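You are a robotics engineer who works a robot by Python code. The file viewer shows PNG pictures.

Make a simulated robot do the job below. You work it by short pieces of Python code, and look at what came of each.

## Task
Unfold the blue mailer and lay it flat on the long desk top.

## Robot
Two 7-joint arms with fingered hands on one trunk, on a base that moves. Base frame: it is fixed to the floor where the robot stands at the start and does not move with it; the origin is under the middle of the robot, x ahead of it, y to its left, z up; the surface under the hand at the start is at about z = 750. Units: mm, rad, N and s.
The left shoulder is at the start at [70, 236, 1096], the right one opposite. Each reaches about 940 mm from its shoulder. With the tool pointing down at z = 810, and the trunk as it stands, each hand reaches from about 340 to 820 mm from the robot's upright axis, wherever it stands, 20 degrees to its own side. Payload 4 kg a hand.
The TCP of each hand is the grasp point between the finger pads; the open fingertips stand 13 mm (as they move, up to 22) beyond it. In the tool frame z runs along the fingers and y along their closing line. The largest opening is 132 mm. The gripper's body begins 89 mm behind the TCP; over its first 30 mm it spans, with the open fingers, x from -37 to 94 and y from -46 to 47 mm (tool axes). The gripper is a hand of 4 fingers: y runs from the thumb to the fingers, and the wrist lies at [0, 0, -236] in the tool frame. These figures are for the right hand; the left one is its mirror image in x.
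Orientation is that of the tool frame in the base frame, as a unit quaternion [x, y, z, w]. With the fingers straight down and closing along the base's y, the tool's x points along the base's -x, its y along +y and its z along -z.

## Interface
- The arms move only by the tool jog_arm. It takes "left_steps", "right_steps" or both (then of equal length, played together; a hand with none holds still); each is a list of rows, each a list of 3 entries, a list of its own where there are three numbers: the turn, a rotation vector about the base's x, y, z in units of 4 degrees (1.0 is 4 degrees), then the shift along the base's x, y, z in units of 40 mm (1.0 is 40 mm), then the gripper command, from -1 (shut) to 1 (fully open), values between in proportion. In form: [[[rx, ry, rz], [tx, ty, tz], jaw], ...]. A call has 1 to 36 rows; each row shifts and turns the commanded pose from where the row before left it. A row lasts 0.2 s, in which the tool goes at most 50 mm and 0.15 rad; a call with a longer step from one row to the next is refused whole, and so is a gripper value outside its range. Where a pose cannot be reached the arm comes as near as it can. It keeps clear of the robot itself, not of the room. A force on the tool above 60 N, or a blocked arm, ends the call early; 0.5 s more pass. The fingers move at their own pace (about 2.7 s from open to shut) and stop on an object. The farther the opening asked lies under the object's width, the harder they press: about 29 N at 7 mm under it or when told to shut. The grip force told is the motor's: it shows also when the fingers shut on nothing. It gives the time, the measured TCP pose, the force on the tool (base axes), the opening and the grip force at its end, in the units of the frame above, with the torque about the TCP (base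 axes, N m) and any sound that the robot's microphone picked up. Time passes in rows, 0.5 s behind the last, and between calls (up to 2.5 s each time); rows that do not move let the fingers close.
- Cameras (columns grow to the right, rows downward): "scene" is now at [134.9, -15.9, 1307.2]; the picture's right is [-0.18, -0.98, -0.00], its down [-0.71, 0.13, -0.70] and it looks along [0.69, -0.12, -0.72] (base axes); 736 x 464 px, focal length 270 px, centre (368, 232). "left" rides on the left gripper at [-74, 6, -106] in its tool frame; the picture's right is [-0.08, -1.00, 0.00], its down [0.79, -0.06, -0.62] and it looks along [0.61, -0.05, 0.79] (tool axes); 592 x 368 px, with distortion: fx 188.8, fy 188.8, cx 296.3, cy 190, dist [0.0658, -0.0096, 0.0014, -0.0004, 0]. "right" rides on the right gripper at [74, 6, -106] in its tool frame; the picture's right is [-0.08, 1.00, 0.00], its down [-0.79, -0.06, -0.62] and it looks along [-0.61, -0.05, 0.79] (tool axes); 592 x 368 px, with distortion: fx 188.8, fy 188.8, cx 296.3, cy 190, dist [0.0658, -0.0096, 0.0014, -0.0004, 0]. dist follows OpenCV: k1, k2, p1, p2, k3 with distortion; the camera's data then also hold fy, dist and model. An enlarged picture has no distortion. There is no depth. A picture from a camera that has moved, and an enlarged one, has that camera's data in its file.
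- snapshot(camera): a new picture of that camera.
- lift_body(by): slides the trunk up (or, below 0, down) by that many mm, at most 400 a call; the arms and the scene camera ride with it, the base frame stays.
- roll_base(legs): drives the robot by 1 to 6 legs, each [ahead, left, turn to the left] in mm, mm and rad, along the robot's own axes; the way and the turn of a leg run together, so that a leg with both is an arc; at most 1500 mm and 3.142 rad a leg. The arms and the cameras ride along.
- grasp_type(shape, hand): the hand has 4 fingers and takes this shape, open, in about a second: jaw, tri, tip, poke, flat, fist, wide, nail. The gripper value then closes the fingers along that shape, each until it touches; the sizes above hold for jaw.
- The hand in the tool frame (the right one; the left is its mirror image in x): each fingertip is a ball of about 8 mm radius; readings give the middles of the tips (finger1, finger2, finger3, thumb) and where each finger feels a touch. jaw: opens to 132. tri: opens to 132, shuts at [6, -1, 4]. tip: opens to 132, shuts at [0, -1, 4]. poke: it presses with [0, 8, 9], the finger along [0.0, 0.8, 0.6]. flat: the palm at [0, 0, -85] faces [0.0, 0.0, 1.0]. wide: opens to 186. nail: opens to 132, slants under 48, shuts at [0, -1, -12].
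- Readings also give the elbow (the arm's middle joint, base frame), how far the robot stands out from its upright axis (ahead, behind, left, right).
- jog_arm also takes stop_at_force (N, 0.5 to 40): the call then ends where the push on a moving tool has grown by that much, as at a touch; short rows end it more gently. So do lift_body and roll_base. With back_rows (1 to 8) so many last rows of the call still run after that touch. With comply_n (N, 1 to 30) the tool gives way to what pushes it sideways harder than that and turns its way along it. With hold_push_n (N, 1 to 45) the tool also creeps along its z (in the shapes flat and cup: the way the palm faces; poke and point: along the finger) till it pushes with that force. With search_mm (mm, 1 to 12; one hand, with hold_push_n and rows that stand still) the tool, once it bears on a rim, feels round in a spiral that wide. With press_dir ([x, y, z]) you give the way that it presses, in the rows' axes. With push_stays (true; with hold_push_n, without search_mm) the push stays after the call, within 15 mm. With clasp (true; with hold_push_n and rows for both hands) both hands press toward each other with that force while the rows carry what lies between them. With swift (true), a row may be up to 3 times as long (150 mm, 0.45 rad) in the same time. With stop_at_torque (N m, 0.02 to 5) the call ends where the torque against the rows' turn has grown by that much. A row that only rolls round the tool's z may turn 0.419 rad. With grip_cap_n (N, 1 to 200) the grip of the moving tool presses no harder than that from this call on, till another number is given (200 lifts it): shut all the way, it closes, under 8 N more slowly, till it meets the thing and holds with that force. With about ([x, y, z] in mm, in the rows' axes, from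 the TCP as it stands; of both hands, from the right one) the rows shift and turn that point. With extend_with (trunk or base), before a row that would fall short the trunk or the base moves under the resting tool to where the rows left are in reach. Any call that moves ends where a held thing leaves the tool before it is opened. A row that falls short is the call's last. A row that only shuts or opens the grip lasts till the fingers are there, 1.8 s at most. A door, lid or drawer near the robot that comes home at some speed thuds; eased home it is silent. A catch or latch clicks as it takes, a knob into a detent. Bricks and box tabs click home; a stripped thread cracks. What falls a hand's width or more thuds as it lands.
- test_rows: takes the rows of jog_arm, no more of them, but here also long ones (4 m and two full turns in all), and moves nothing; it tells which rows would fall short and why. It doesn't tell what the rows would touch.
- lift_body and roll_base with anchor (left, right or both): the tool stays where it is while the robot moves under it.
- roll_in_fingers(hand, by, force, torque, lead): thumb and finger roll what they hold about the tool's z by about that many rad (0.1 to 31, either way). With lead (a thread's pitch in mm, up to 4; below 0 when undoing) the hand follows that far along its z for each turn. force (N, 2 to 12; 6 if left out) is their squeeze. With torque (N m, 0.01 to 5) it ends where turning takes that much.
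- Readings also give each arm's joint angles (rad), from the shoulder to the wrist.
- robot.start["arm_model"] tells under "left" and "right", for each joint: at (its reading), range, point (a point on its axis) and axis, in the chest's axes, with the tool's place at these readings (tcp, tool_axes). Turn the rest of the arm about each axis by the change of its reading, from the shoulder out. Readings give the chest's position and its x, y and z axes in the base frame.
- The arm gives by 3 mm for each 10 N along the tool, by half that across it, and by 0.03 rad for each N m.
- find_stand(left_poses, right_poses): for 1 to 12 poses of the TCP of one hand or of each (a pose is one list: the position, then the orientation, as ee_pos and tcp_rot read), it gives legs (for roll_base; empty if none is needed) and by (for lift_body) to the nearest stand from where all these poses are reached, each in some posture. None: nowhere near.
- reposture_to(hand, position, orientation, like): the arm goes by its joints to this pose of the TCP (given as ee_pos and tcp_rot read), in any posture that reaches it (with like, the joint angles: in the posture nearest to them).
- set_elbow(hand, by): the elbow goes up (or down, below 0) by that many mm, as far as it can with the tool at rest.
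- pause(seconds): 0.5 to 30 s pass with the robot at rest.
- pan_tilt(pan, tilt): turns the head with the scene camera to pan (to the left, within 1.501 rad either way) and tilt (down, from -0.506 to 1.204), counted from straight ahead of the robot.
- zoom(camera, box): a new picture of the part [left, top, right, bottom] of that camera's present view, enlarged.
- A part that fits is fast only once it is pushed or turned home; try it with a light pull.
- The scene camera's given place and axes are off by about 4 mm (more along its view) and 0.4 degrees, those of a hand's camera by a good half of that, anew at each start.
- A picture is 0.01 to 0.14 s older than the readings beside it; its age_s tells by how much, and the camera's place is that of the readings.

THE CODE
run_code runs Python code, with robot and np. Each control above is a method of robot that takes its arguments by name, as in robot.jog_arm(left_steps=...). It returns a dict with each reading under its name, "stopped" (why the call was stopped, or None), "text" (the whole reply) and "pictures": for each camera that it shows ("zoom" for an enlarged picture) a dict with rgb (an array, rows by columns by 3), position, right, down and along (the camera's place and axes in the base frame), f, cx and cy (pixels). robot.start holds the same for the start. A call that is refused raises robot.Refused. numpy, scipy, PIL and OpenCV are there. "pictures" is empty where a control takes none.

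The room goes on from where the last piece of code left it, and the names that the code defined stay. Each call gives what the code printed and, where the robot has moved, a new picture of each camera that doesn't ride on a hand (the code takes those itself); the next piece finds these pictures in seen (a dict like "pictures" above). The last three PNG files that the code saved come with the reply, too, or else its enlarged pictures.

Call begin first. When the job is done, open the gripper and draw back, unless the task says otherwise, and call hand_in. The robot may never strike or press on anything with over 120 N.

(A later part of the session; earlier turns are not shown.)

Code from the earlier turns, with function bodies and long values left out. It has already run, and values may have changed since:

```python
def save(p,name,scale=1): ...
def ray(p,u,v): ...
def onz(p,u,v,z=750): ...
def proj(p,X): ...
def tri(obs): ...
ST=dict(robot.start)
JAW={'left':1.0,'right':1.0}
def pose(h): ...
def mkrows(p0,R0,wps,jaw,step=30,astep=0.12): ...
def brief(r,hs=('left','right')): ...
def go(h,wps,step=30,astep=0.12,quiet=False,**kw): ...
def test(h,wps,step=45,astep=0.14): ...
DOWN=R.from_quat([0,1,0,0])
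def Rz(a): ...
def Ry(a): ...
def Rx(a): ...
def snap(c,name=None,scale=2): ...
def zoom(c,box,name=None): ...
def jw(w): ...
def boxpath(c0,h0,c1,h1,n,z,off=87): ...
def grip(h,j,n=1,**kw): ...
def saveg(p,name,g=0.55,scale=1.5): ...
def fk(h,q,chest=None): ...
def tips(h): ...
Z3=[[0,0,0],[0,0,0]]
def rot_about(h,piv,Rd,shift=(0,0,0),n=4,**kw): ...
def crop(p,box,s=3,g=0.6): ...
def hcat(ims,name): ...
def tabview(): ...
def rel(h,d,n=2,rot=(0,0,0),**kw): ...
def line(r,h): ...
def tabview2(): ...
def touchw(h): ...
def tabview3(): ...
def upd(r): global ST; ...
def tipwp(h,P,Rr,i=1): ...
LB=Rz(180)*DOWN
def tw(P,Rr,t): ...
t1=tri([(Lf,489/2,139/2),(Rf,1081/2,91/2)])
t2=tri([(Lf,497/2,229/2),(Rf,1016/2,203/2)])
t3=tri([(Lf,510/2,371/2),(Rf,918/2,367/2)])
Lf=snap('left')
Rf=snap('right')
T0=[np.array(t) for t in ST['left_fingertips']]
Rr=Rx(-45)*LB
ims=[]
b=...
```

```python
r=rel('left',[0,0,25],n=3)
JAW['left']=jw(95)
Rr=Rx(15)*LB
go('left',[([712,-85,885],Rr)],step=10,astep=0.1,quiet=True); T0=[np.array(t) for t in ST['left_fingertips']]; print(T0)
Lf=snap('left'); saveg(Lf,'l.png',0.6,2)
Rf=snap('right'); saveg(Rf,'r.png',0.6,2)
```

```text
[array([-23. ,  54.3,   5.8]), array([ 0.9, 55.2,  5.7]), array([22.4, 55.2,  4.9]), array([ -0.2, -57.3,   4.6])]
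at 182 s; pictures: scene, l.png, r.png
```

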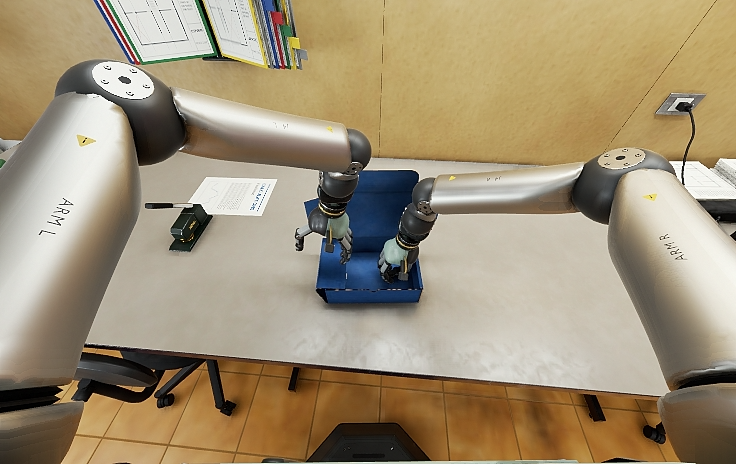

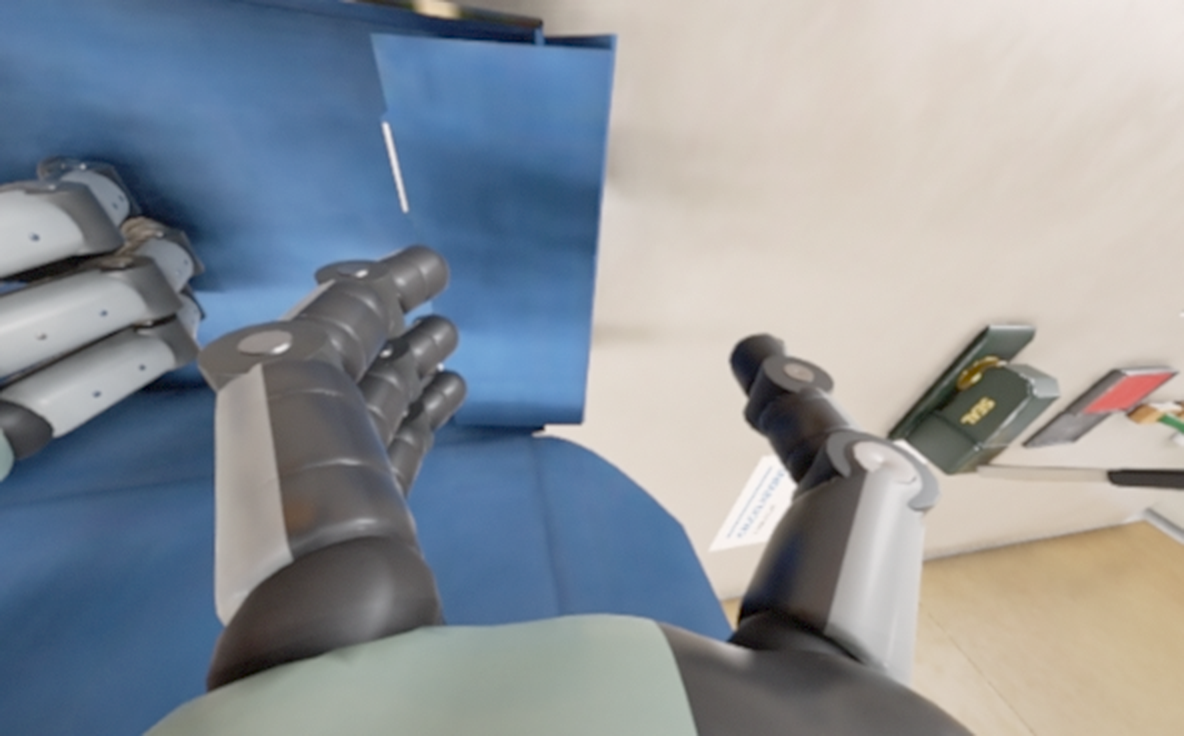

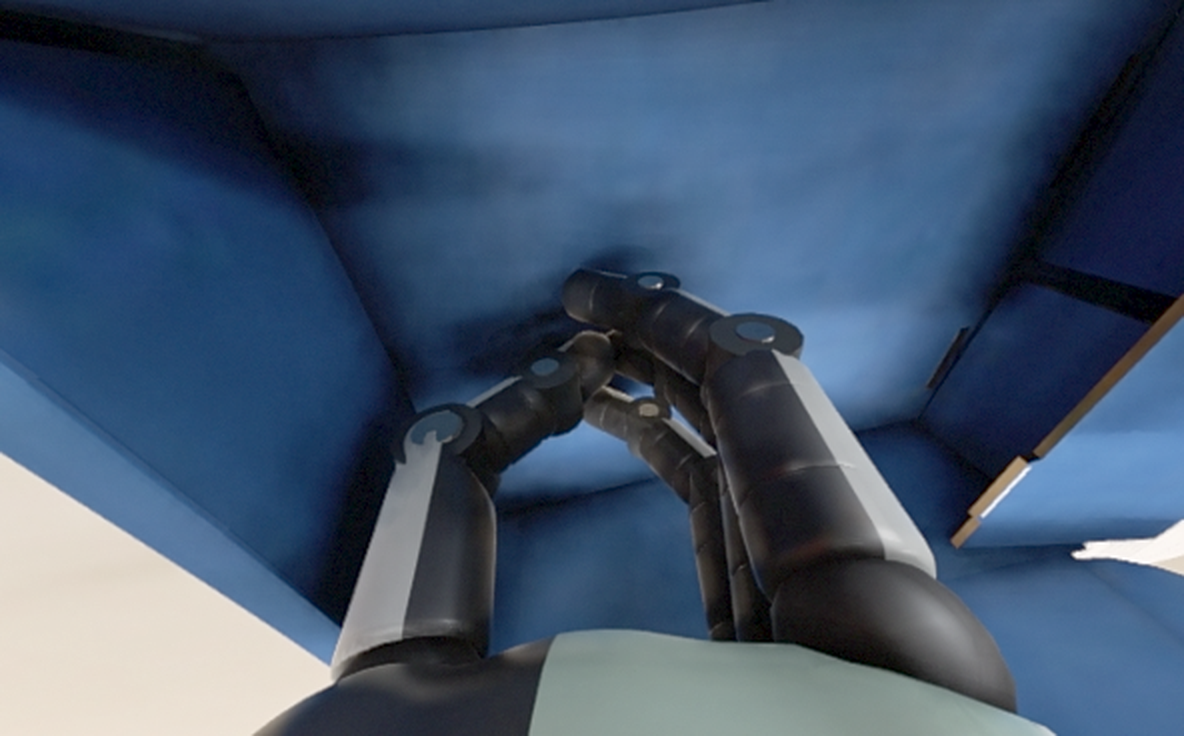

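```python
print(onz(Lf,385/2,122/2,821),onz(Lf,371/2,34/2,821),onz(Lf,612/2,50/2,826))
go('left',[tw([712,-163,860],Rr,T0[1]),tw([712,-163,803],Rr,T0[1])],step=6,stop_at_force=5,quiet=True); print(tips('left'))
ims=[]
for P in ([712,-145,803],[712,-136,818],[712,-124,833],[712,-105,842]):
    r=go('left',[tw(P,Rr,T0[1])],step=4,stop_at_force=7,quiet=True); line(r,'left'); print('   ',touchw('left'),tips('left')[1])
    b=zoom('scene',[285,225,375,315]); ims.append(crop(b,(150,0,600,464),1.0,0.6))
    if r['stopped']: break
hcat(ims,'z.png')
Lf=snap('left'); saveg(Lf,'l.png',0.6,2)
```

```text
[ 654.1 -141.8  821. ] [ 633.6 -140.1  821. ] [629.7 -69.  826. ]
[[ 688.3 -163.1  803.4]
 [ 712.2 -164.   803.3]
 [ 733.7 -164.3  804. ]
 [ 711.3  -55.5  833.1]]
left [711.7 -93.  822.4] F [-1.1 -0.4 -0.2] M [-0.02, -0.01, -0.01] w 94.1 st  []
    [[685.9, -143.8, 812.7], None, None, None] [ 712.5 -144.9  802.8]
left [709.5 -83.3 837.7] F [-0.4  0.3 -0.1] M [0.01, -0.01, 0.02] w 95.8 st  []
    [] [ 710.7 -135.   817.5]
left [710.4 -72.1 854. ] F [ 0.2 -0.2  0. ] M [-0.01, -0.01, 0.03] w 95.5 st  []
    [] [ 711.4 -124.   834.3]
left [711.6 -55.2 862.1] F [-0.1 -0.1 -0.4] M [0.03, -0.03, 0.0] w 96.1 st  []
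    [] [ 711.4 -108.4  842.6]
at 192 s; pictures: scene, z.png, l.png
```

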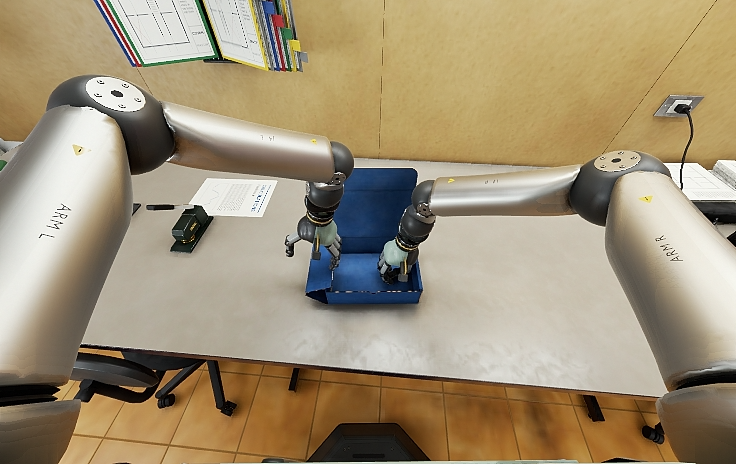

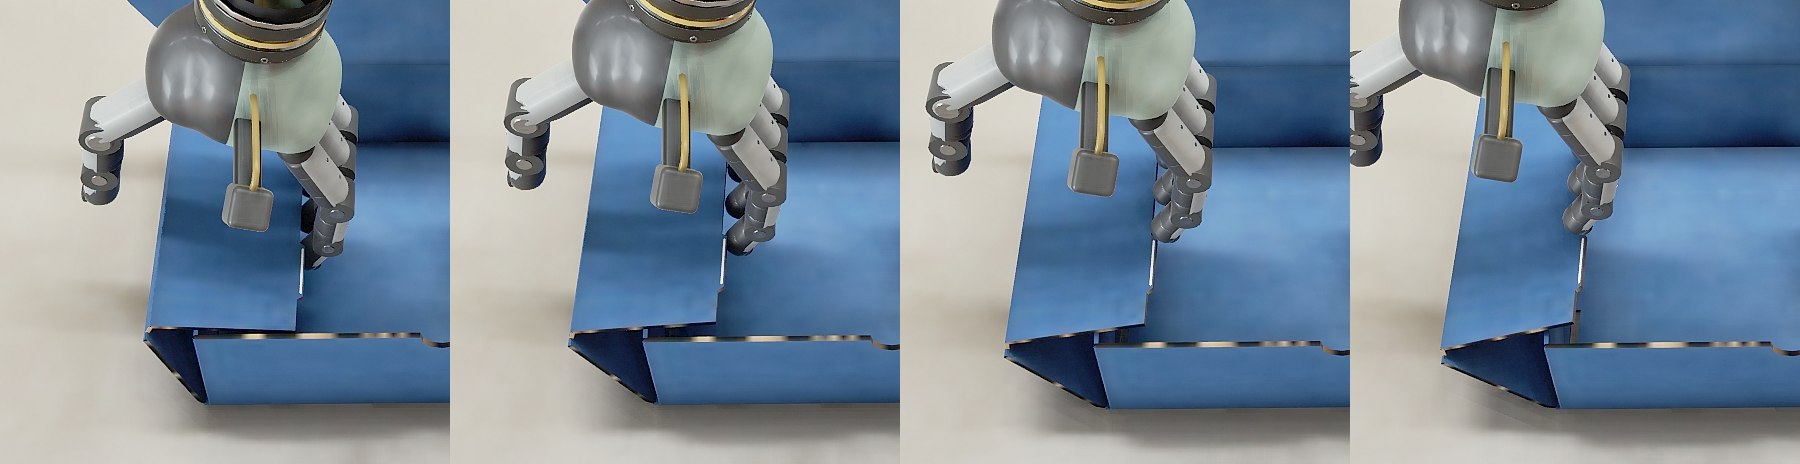

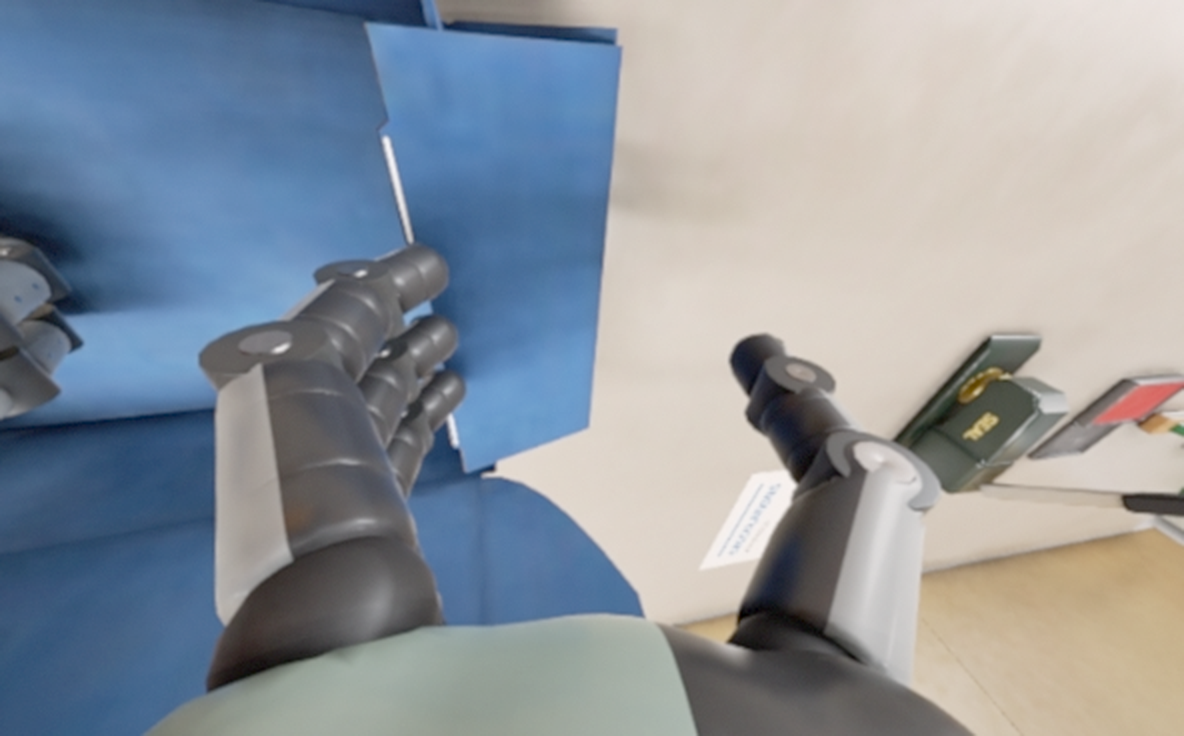

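```python
b=zoom('scene',[285,250,355,315]); saveg(b,'z.png',0.7,1.3)
for zz in(808,812,816): print(onz(Lf,620/2,46/2,zz), np.hypot(onz(Lf,620/2,46/2,zz)[1]+89,zz-751.5))
Rr=Rx(-4)*LB
go('left',[tw([712,-108,852],Rx(15)*LB,T0[1]),tw([712,-52,840],Rr,T0[1])],step=8,astep=0.1,quiet=True)
Lg=snap('left'); saveg(Lg,'l.png',0.6,2)
```

```text
[630.8 -37.  808. ] 76.80314717823693
[631.  -38.3 812. ] 78.96435738830543
[631.2 -39.5 816. ] 81.28519755569661
at 195 s; pictures: scene, z.png, l.png
```

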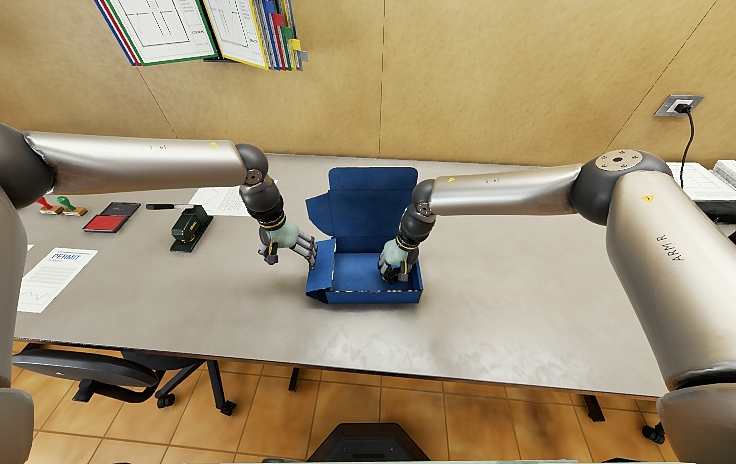

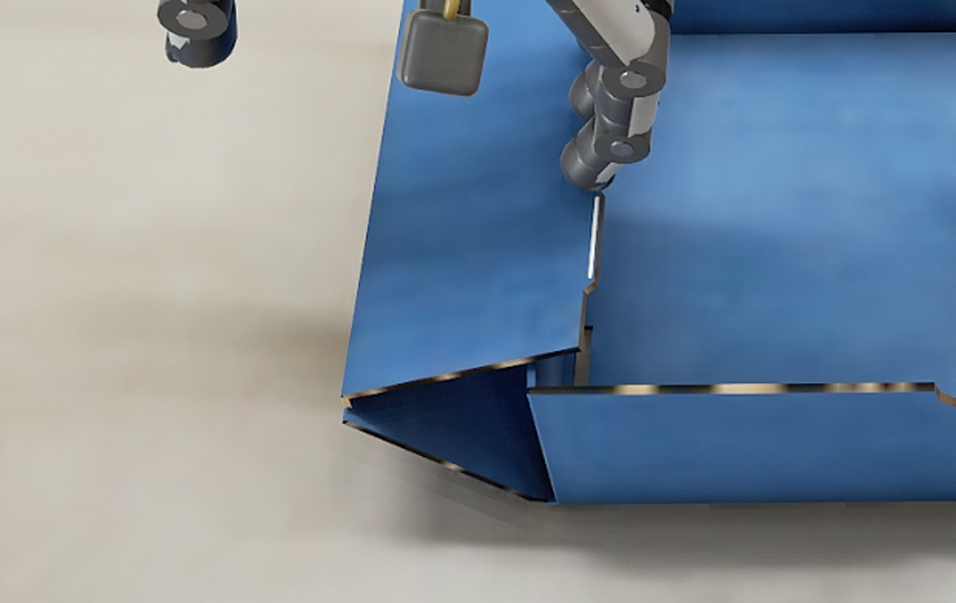

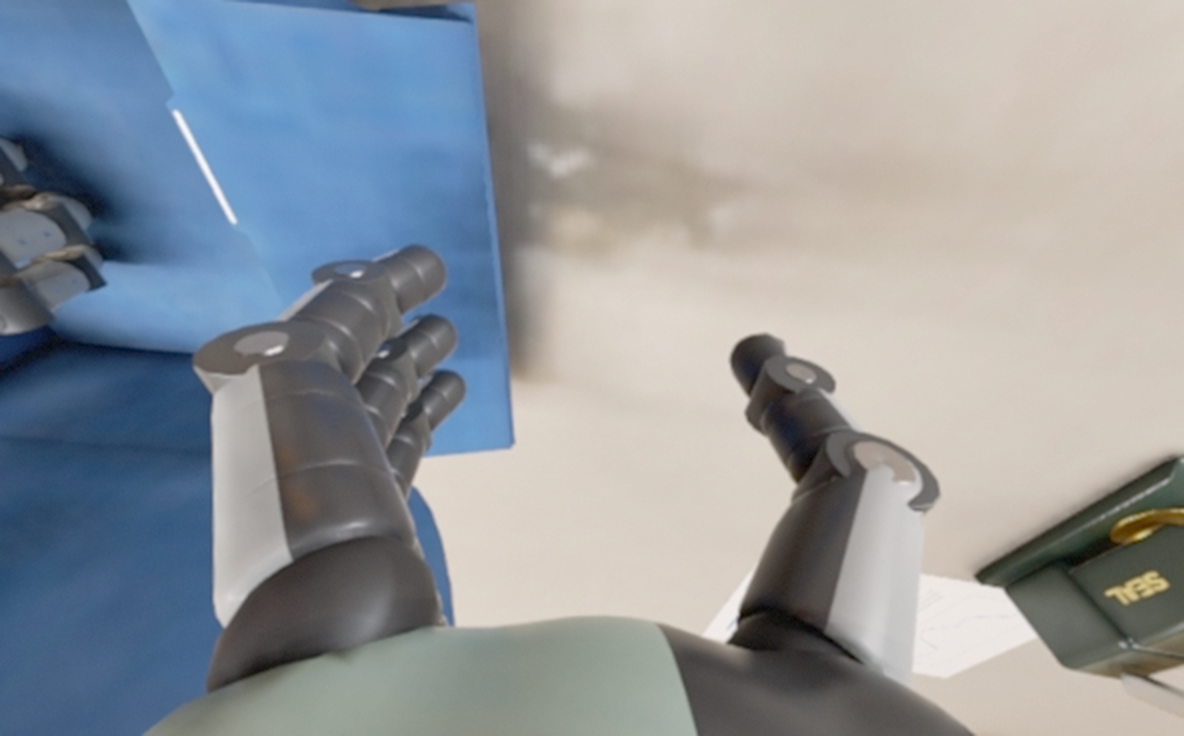

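```python
rg,e=tri([(Lf,620/2,46/2),(Lg,471/2,22/2)]); print(rg,e,tri([(Lf,386/2,137/2),(Lg,176/2,110/2)]))
B=np.array([712,-89,751.5]); v=np.array([0,rg[1]+89,rg[2]-751.5]); a0=np.degrees(np.arctan2(v[1],v[2])); print(a0,np.linalg.norm(v))
ims=[]
for da in (0,9,18,27):
    e=np.radians(20+da)
    P=B+Rx(-da).apply(v)+np.array([0,8*np.sin(e)-5*np.cos(e),8*np.cos(e)+5*np.sin(e)])
    r=go('left',[tw(P,Rr,T0[1])],step=4,stop_at_force=7,quiet=True); line(r,'left'); print('   ',P,touchw('left'),tips('left')[1])
    b=zoom('scene',[270,235,350,315]); ims.append(crop(b,(150,0,600,464),1.0,0.6))
    if r['stopped']: break
hcat(ims,'z.png')
Lg=snap('left'); saveg(Lg,'l.png',0.6,2)
```

```text
[630.9 -37.5 809.7] [0.1, 0.1] (array([ 655.6, -107. ,  833.2]), [0.1, 0.1])
41.500119226293556 77.69500352389684
left [712.5  17.8 822.6] F [-0.6 -0.3  2.2] M [-0.11, 0.0, -0.05] w 95.4 st  []
    [712.  -39.5 818.9] [[688.5, -42.3, 812.8], [712.7, -42.0, 813.4], None, None] [712.6 -38.8 821.5]
left [711.8  26.4 809.6] F [1.  2.2 3. ] M [-0.18, -0.01, 0.05] w 93.3 st  []
    [712.  -29.5 810.3] [[688.9, -33.0, 801.6], [711.4, -31.7, 801.2], [733.9, -31.9, 800.0], None] [713.  -28.8 808.6]
left [711.   32.8 801.2] F [-0.1 -0.1  1.3] M [-0.06, 0.02, -0.01] w 96.3 st  []
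    [712.  -21.1 800.3] [None, [713.2, -27.5, 791.3], None, None] [710.7 -24.1 798.8]
left [709.4  41.5 790.5] F [-0.5 -0.3  1.1] M [0.01, 0.0, -0.01] w 95.4 st  []
    [712.  -14.3 789.1] [] [709.2 -14.1 788.3]
at 201 s; pictures: scene, z.png, l.png
```

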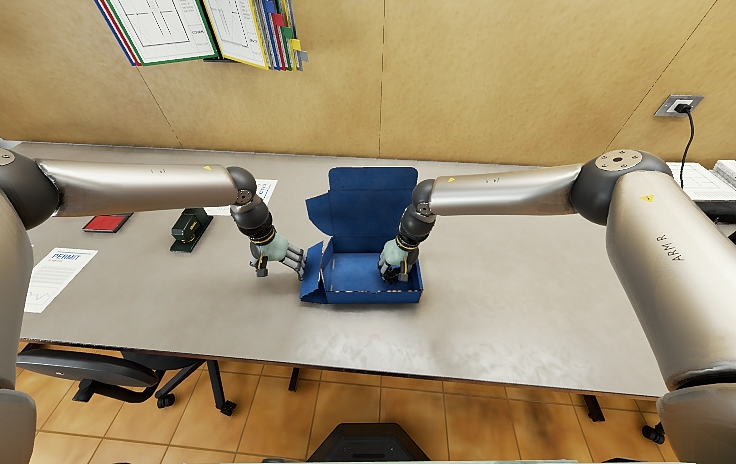

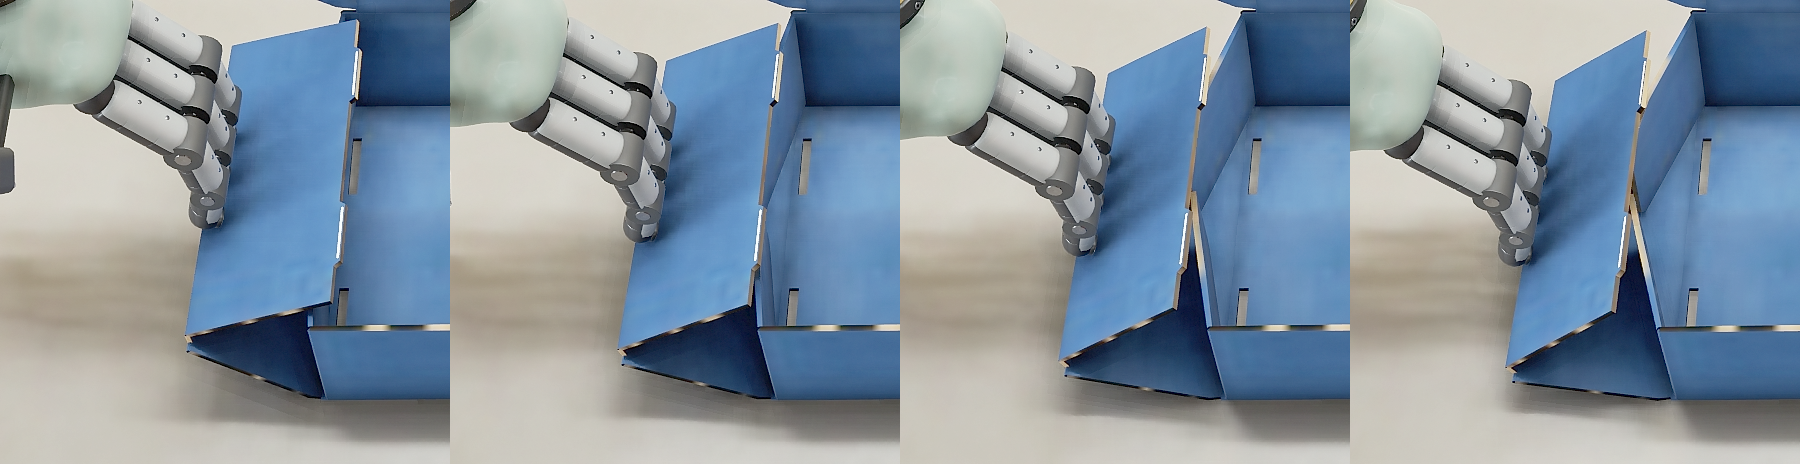

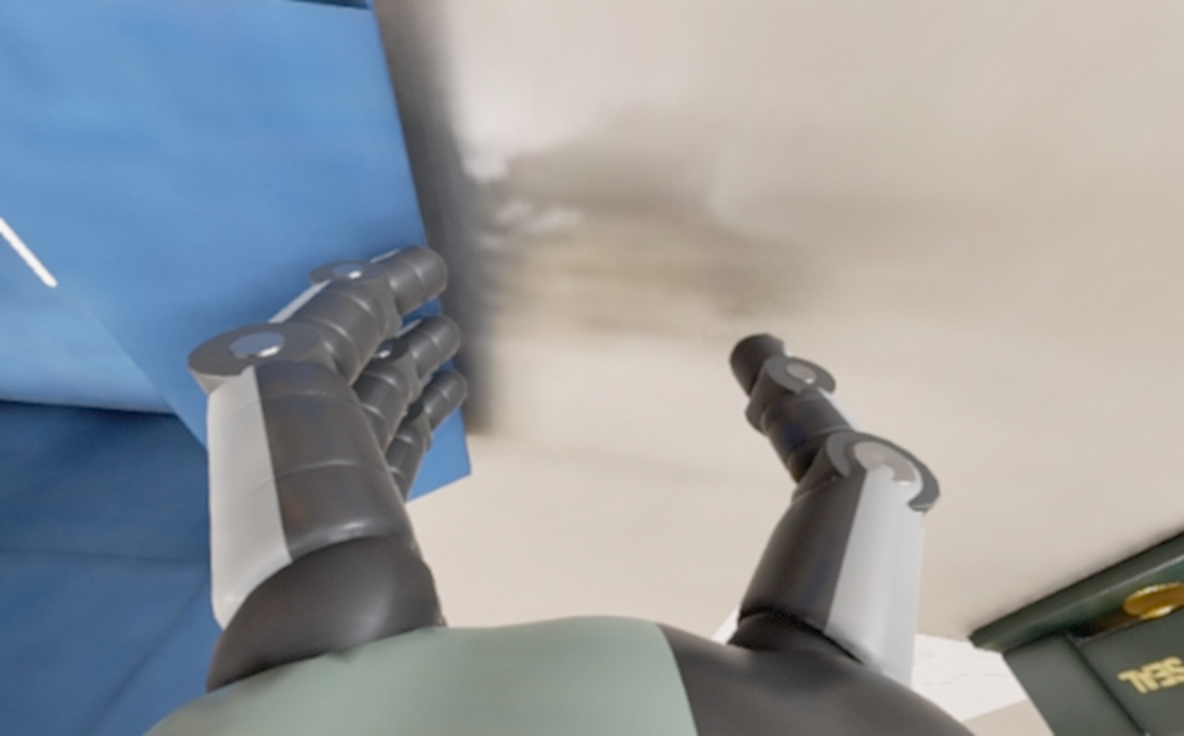

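```python
Rr=Rx(6)*LB
go('left',[tw([712,-5,800],Rx(-4)*LB,T0[1]),tw([712,-10,855],Rr,T0[1]),tw([712,-92,855],Rr,T0[1])],step=12,quiet=True)
Lh=snap('left'); saveg(Lh,'l.png',0.6,2)
b=zoom('scene',[280,235,360,315]); saveg(b,'z.png',0.7,1.3)
for uv in [(0,219),(54,284)]: 
    for zz in (825,830,835): print(onz(Lg,uv[0]/2,uv[1]/2,zz))
```

```text
[669.1 -69.2 825. ]
[666.9 -61.4 830. ]
[664.7 -53.6 835. ]
[682.  -69.7 825. ]
[678.9 -61.8 830. ]
[675.8 -54.  835. ]
at 204 s; pictures: scene, l.png, z.png
```

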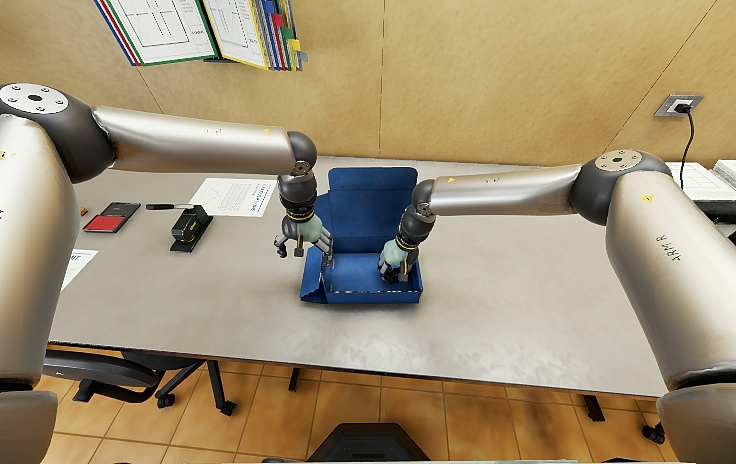

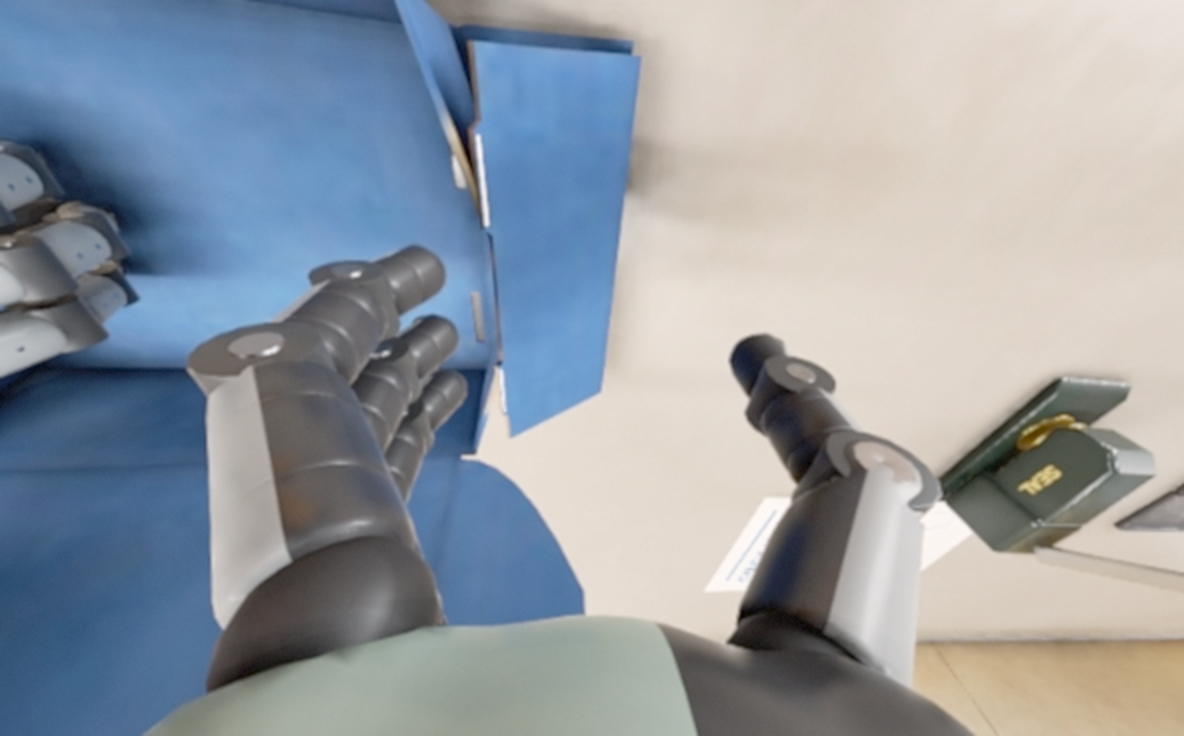

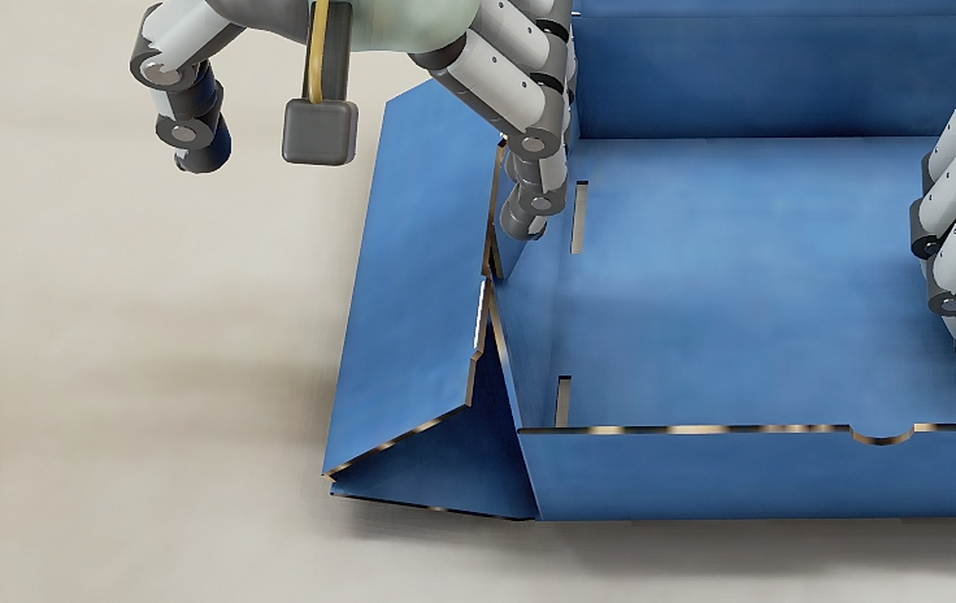

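```python
print(tri([(Lg,54/2,284/2),(Lh,487/2,226/2)]))
ims=[]
for P in ([712,-92,821],[712,-65,818],[712,-45,808],[712,-20,797]):
    r=go('left',[tw(P,Rr,T0[1])],step=4,stop_at_force=7,quiet=True); line(r,'left'); print('   ',touchw('left'),tips('left')[1])
    b=zoom('scene',[265,235,345,315]); ims.append(crop(b,(150,0,600,464),1.0,0.6))
    if r['stopped']: break
hcat(ims,'z.png')
Lg=snap('left'); saveg(Lg,'l.png',0.6,2)
```

```text
(array([683.6, -73.9, 822.3]), [0.1, 0.1])
left [712.3 -39.7 831.7] F [-0.5 -0.3  0.7] M [-0.01, 0.05, -0.01] w 95.3 st  []
    [] [712.5 -94.2 820.5]
left [712.  -10.6 829.6] F [-0.2 -0.4 -0.1] M [-0.01, 0.01, 0.0] w 95.7 st  []
    [[687.6, -60.0, 821.0], None, None, None] [712.1 -66.2 818.9]
left [710.4   9.1 820.2] F [-0.1 -1.9 -0.5] M [0.0, 0.01, 0.06] w 95.8 st  []
    [[682.1, -41.0, 809.2], None, None, None] [710.4 -46.6 810.2]
left [711.1  34.9 805.9] F [-0.7 -2.3  0.4] M [0.0, 0.0, -0.03] w 95.8 st  []
    [[688.2, -13.0, 794.1], [711.6, -12.7, 795.2], None, None] [711.1 -20.7 795.2]
at 212 s; pictures: scene, z.png, l.png
```

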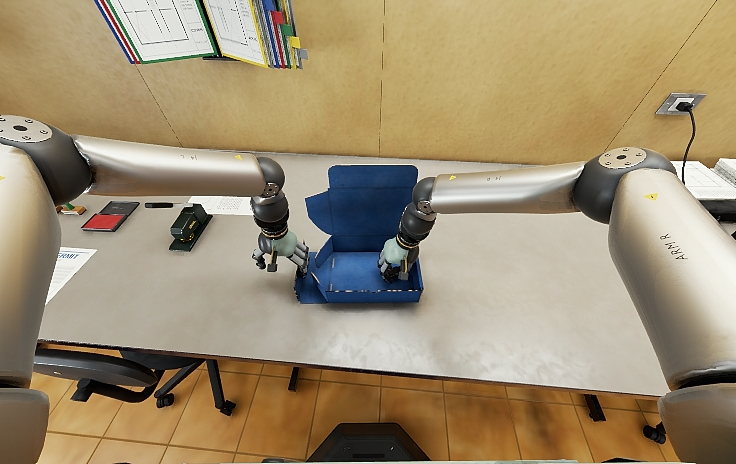

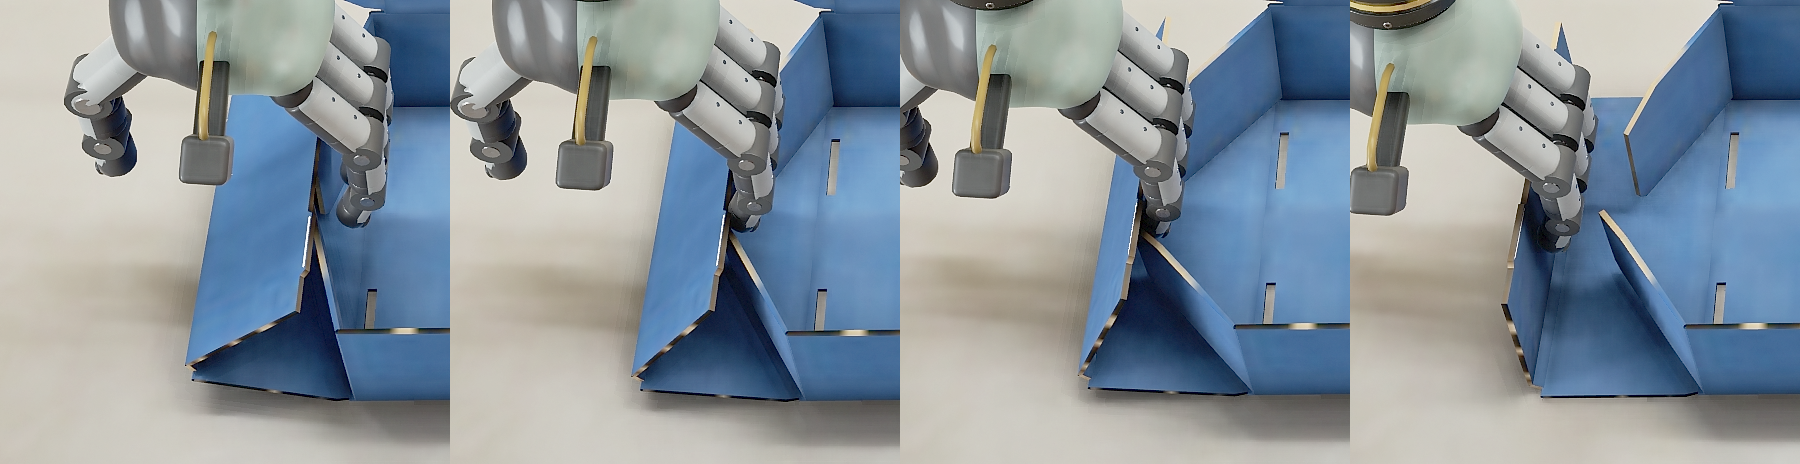

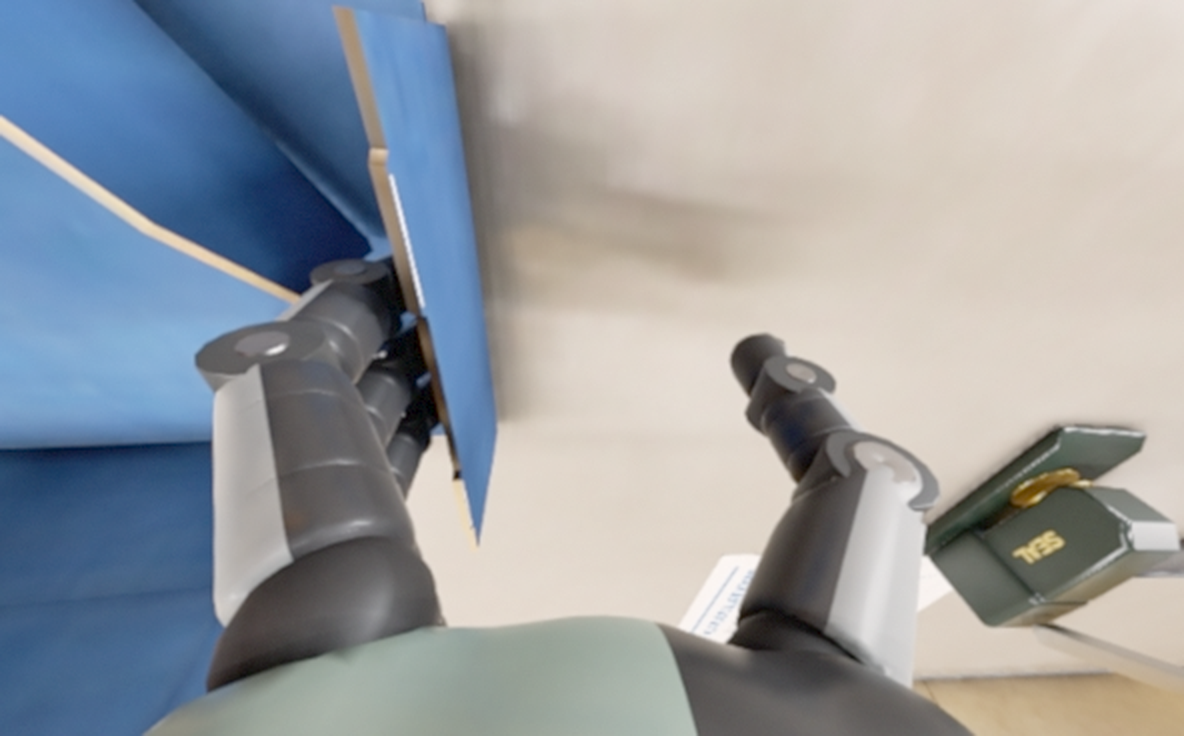

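```python
ims=[]
for P in ([712,8,792],[712,30,780],[712,42,768]):
    r=go('left',[tw(P,Rr,T0[1])],step=4,stop_at_force=7,quiet=True); line(r,'left'); print('   ',touchw('left'),tips('left')[1])
    if r['stopped']: break
r=upd(robot.jog_arm(left_steps=[Z3+[JAW['left']]]*10,hold_push_n=6,press_dir=[0,0,-1])); line(r,'left'); print('   ',touchw('left'),tips('left')[1])
b=zoom('scene',[255,235,345,315]); ims.append(crop(b,(0,0,736,464),1.0,0.6))
p,_=pose('left'); go('left',[(p+[0,0,70],None)],step=15,quiet=True)
b=zoom('scene',[255,235,345,315]); ims.append(crop(b,(0,0,736,464),1.0,0.6))
hcat(ims,'z.png')
Lg=snap('left'); saveg(Lg,'l.png',0.6,2)
```

```text
left [712.1  62.4 805.2] F [ 0.1 -0.7  1.2] M [-0.04, 0.03, 0.05] w 95.3 st  []
    [[688.5, 12.9, 790.5], None, None, None] [712.1   7.5 794.8]
left [710.4  85.  790.7] F [ 0.1 -0.2  0.5] M [-0.04, -0.04, 0.0] w 96.1 st  []
    [[687.1, 34.3, 772.2], None, None, None] [709.8  29.6 779.3]
left [712.3  93.8 778. ] F [ 0.5 -0.1  1.5] M [-0.09, -0.02, 0.02] w 95.1 st  []
    [None, [708.9, 37.0, 758.0], [732.3, 35.2, 757.6], None] [712.   38.4 766.6]
left [710.8  95.  773.3] F [-0.7  1.4  7.1] M [-0.44, 0.03, -0.08] w 95.1 st  []
    [None, [710.1, 39.1, 753.9], None, None] [710.3  40.5 761.7]
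at 220 s; pictures: scene, z.png, l.png
```

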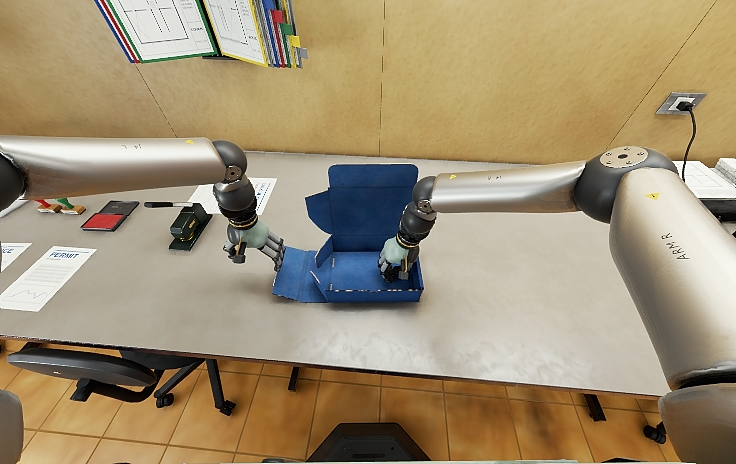

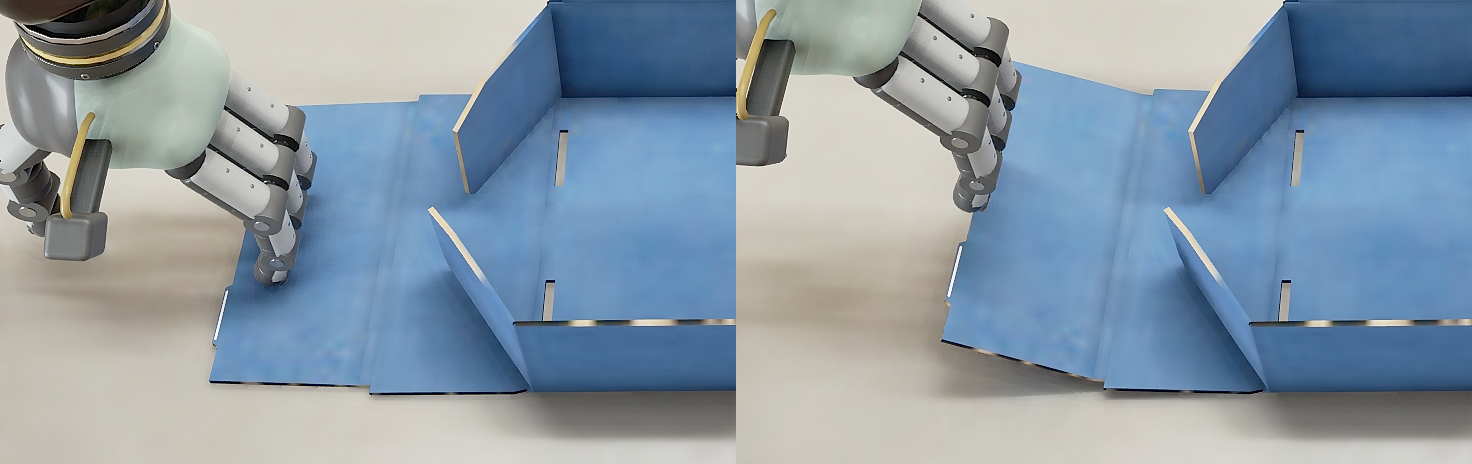

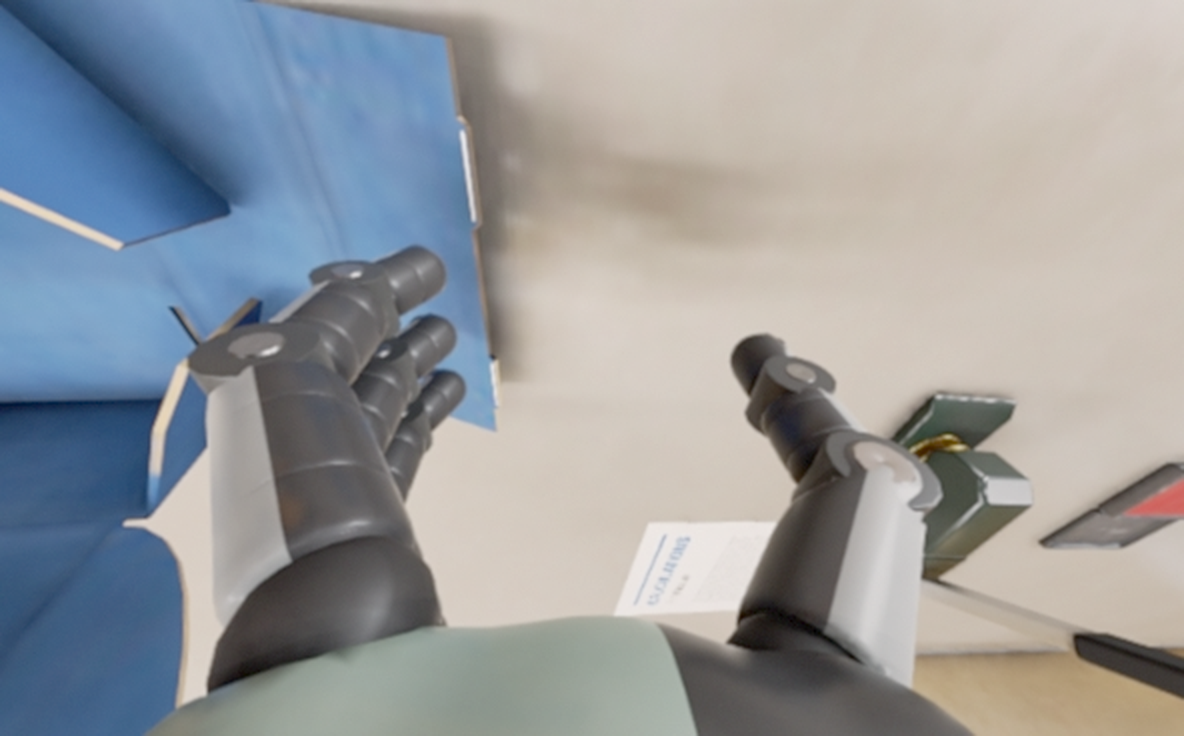

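```python
def edgeang(p,u,v,yh,L,sgn=1):
    best=None
    for zz in np.arange(750,830,0.25):
        X=onz(p,u,v,zz); e=abs(np.hypot(X[1]-yh,zz-753)-L)
        if best is None or e<best[0]: best=(e,X)
    return best[1]
print([onz(Lg,446/2,36/2,zz) for zz in (775,785,795)], onz(Lg,245/2,0,753),onz(Lg,335/2,240/2,753))
go('left',[tw([712,-5,800],Rr,T0[1]),tw([712,-5,772],Rr,T0[1])],step=8,stop_at_force=6,quiet=True)
r=upd(robot.jog_arm(left_steps=[Z3+[JAW['left']]]*10,hold_push_n=20,press_dir=[0,0,-1],push_stays=True)); line(r,'left'); print('   ',touchw('left'),tips('left')[1])
ims=[];b=zoom('scene',[255,235,345,315]); ims.append(crop(b,(100,0,636,464),1.0,0.6))
r=upd(robot.pause(seconds=20))
b=zoom('scene',[255,235,345,315]); ims.append(crop(b,(100,0,636,464),1.0,0.6))
go('left',[tw([712,-5,800],Rr,T0[1]),tw([712,40,832],Rr,T0[1])],step=15,quiet=True)
b=zoom('scene',[255,235,345,315]); ims.append(crop(b,(100,0,636,464),1.0,0.6))
hcat(ims,'z.png')
Lg2=snap('left'); saveg(Lg2,'l.png',0.6,2)
```

```text
[array([632.1,  50. , 775. ]), array([632.3,  51.7, 785. ]), array([632.6,  53.4, 795. ])] [629.9 -14.7 753. ] [705.4 -14.4 753. ]
left [711.8  48.4 770.2] F [-2.   3.4 21. ] M [-1.12, 0.19, -0.15] w 94.4 st  []
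    [[690.6, -8.4, 752.9], [714.4, -8.2, 752.6], [737.0, -7.7, 753.1], None] [712.5  -5.9 761.2]
at 248 s; pictures: scene, z.png, l.png
```

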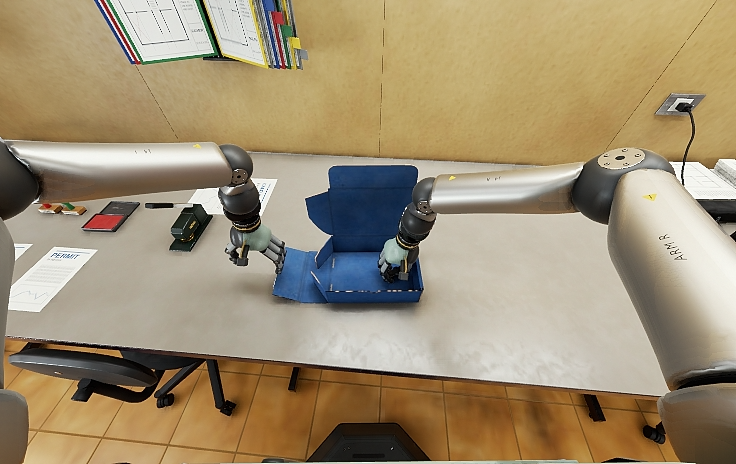

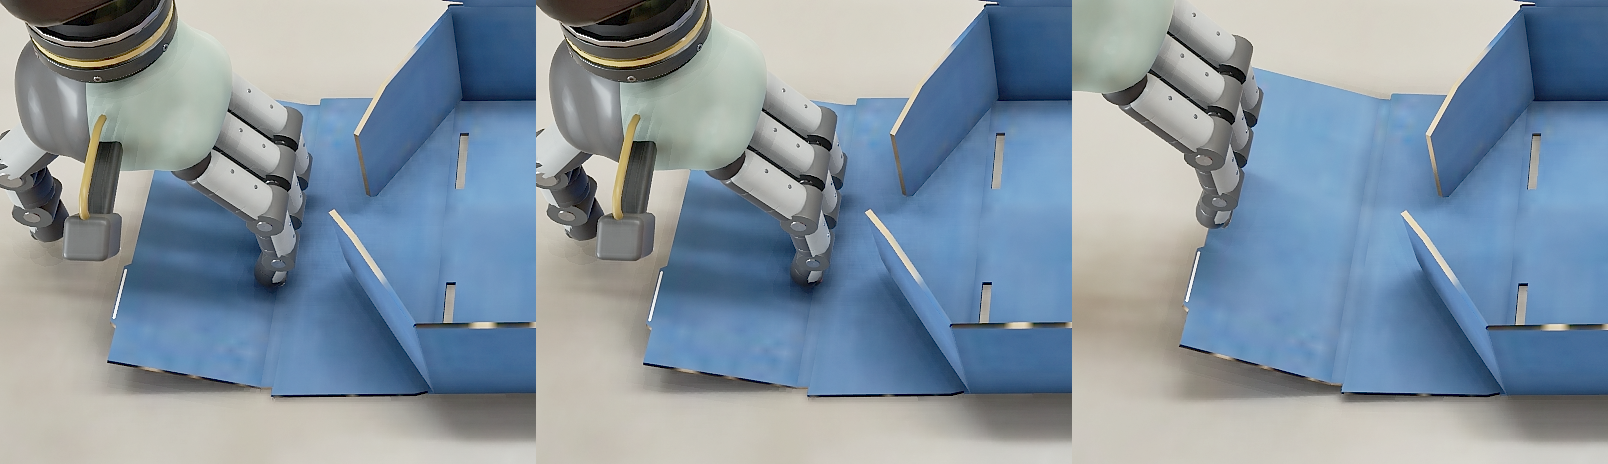

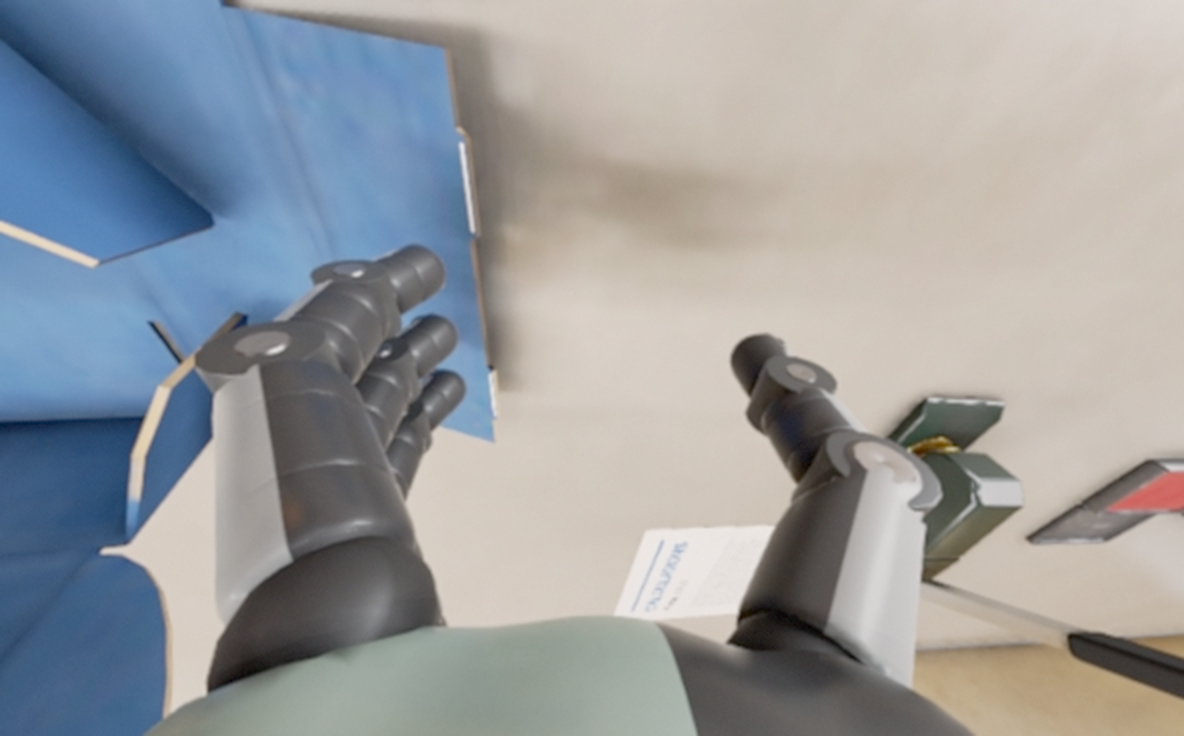

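```python
r=rel('right',[0,0,30],n=3)
go('right',[([712,-275,860],Rx(12)*DOWN),([712,-341,862],Rx(14)*DOWN,jw(44))],step=15,quiet=True)
go('left',[([712,60,900],LB,-1)],step=20,grip_cap_n=10,quiet=True)
grip('left',-1,4)
go('left',[([710,-190,880],Rx(-18)*LB),([710,-212,790],None)],step=20,quiet=True)
go('left',[([710,-212,768],None)],step=5,stop_at_force=5,quiet=True)
r=upd(robot.jog_arm(left_steps=[Z3+[-1.0]]*10,hold_push_n=38,press_dir=[0,0,-1],push_stays=True)); brief(r)
Rf=snap('right'); saveg(Rf,'r.png',0.7,2)
Lf=snap('left'); saveg(Lf,'l.png',0.6,2)
```

```text
t=256.5 stopped=None
  left pos [711.2  59.7 901.3] F [-0.7 -0.3  0. ] M [-0.02, -0.04, 0.03] w 6.2 g 0.0
  left_mean force: [0.23, 0.02, 0.03]
  right_mean force: [-0.15, -0.18, 0.12]
  left joints allow a turn about the tool's z of: [4.014, -2.094]
t=265.0 stopped=None
  left pos [ 710.  -210.6  764.8] F [-8.1  8.5 37. ] M [-0.03, 0.19, -0.05] w 0.0 g 9.8
  right pos [ 709.7 -339.7  863.7] F [ 0.   0.1 -0.1] M [-0.01, 0.02, -0.01] w 42.3 g 0.0
  left_mean force: [-5.68, 6.29, 31.07]
  left_still pressing with: 38
  left_touch: [[-24.0, -3.5, 11.3], None, [21.8, -3.9, 10.4], [-0.8, -0.8, 9.0]]
  right_mean force: [0.0, 0.06, -0.03]
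  left joints allow a turn about the tool's z of: [4.538, -2.269]
at 265 s; pictures: scene, r.png, l.png
```

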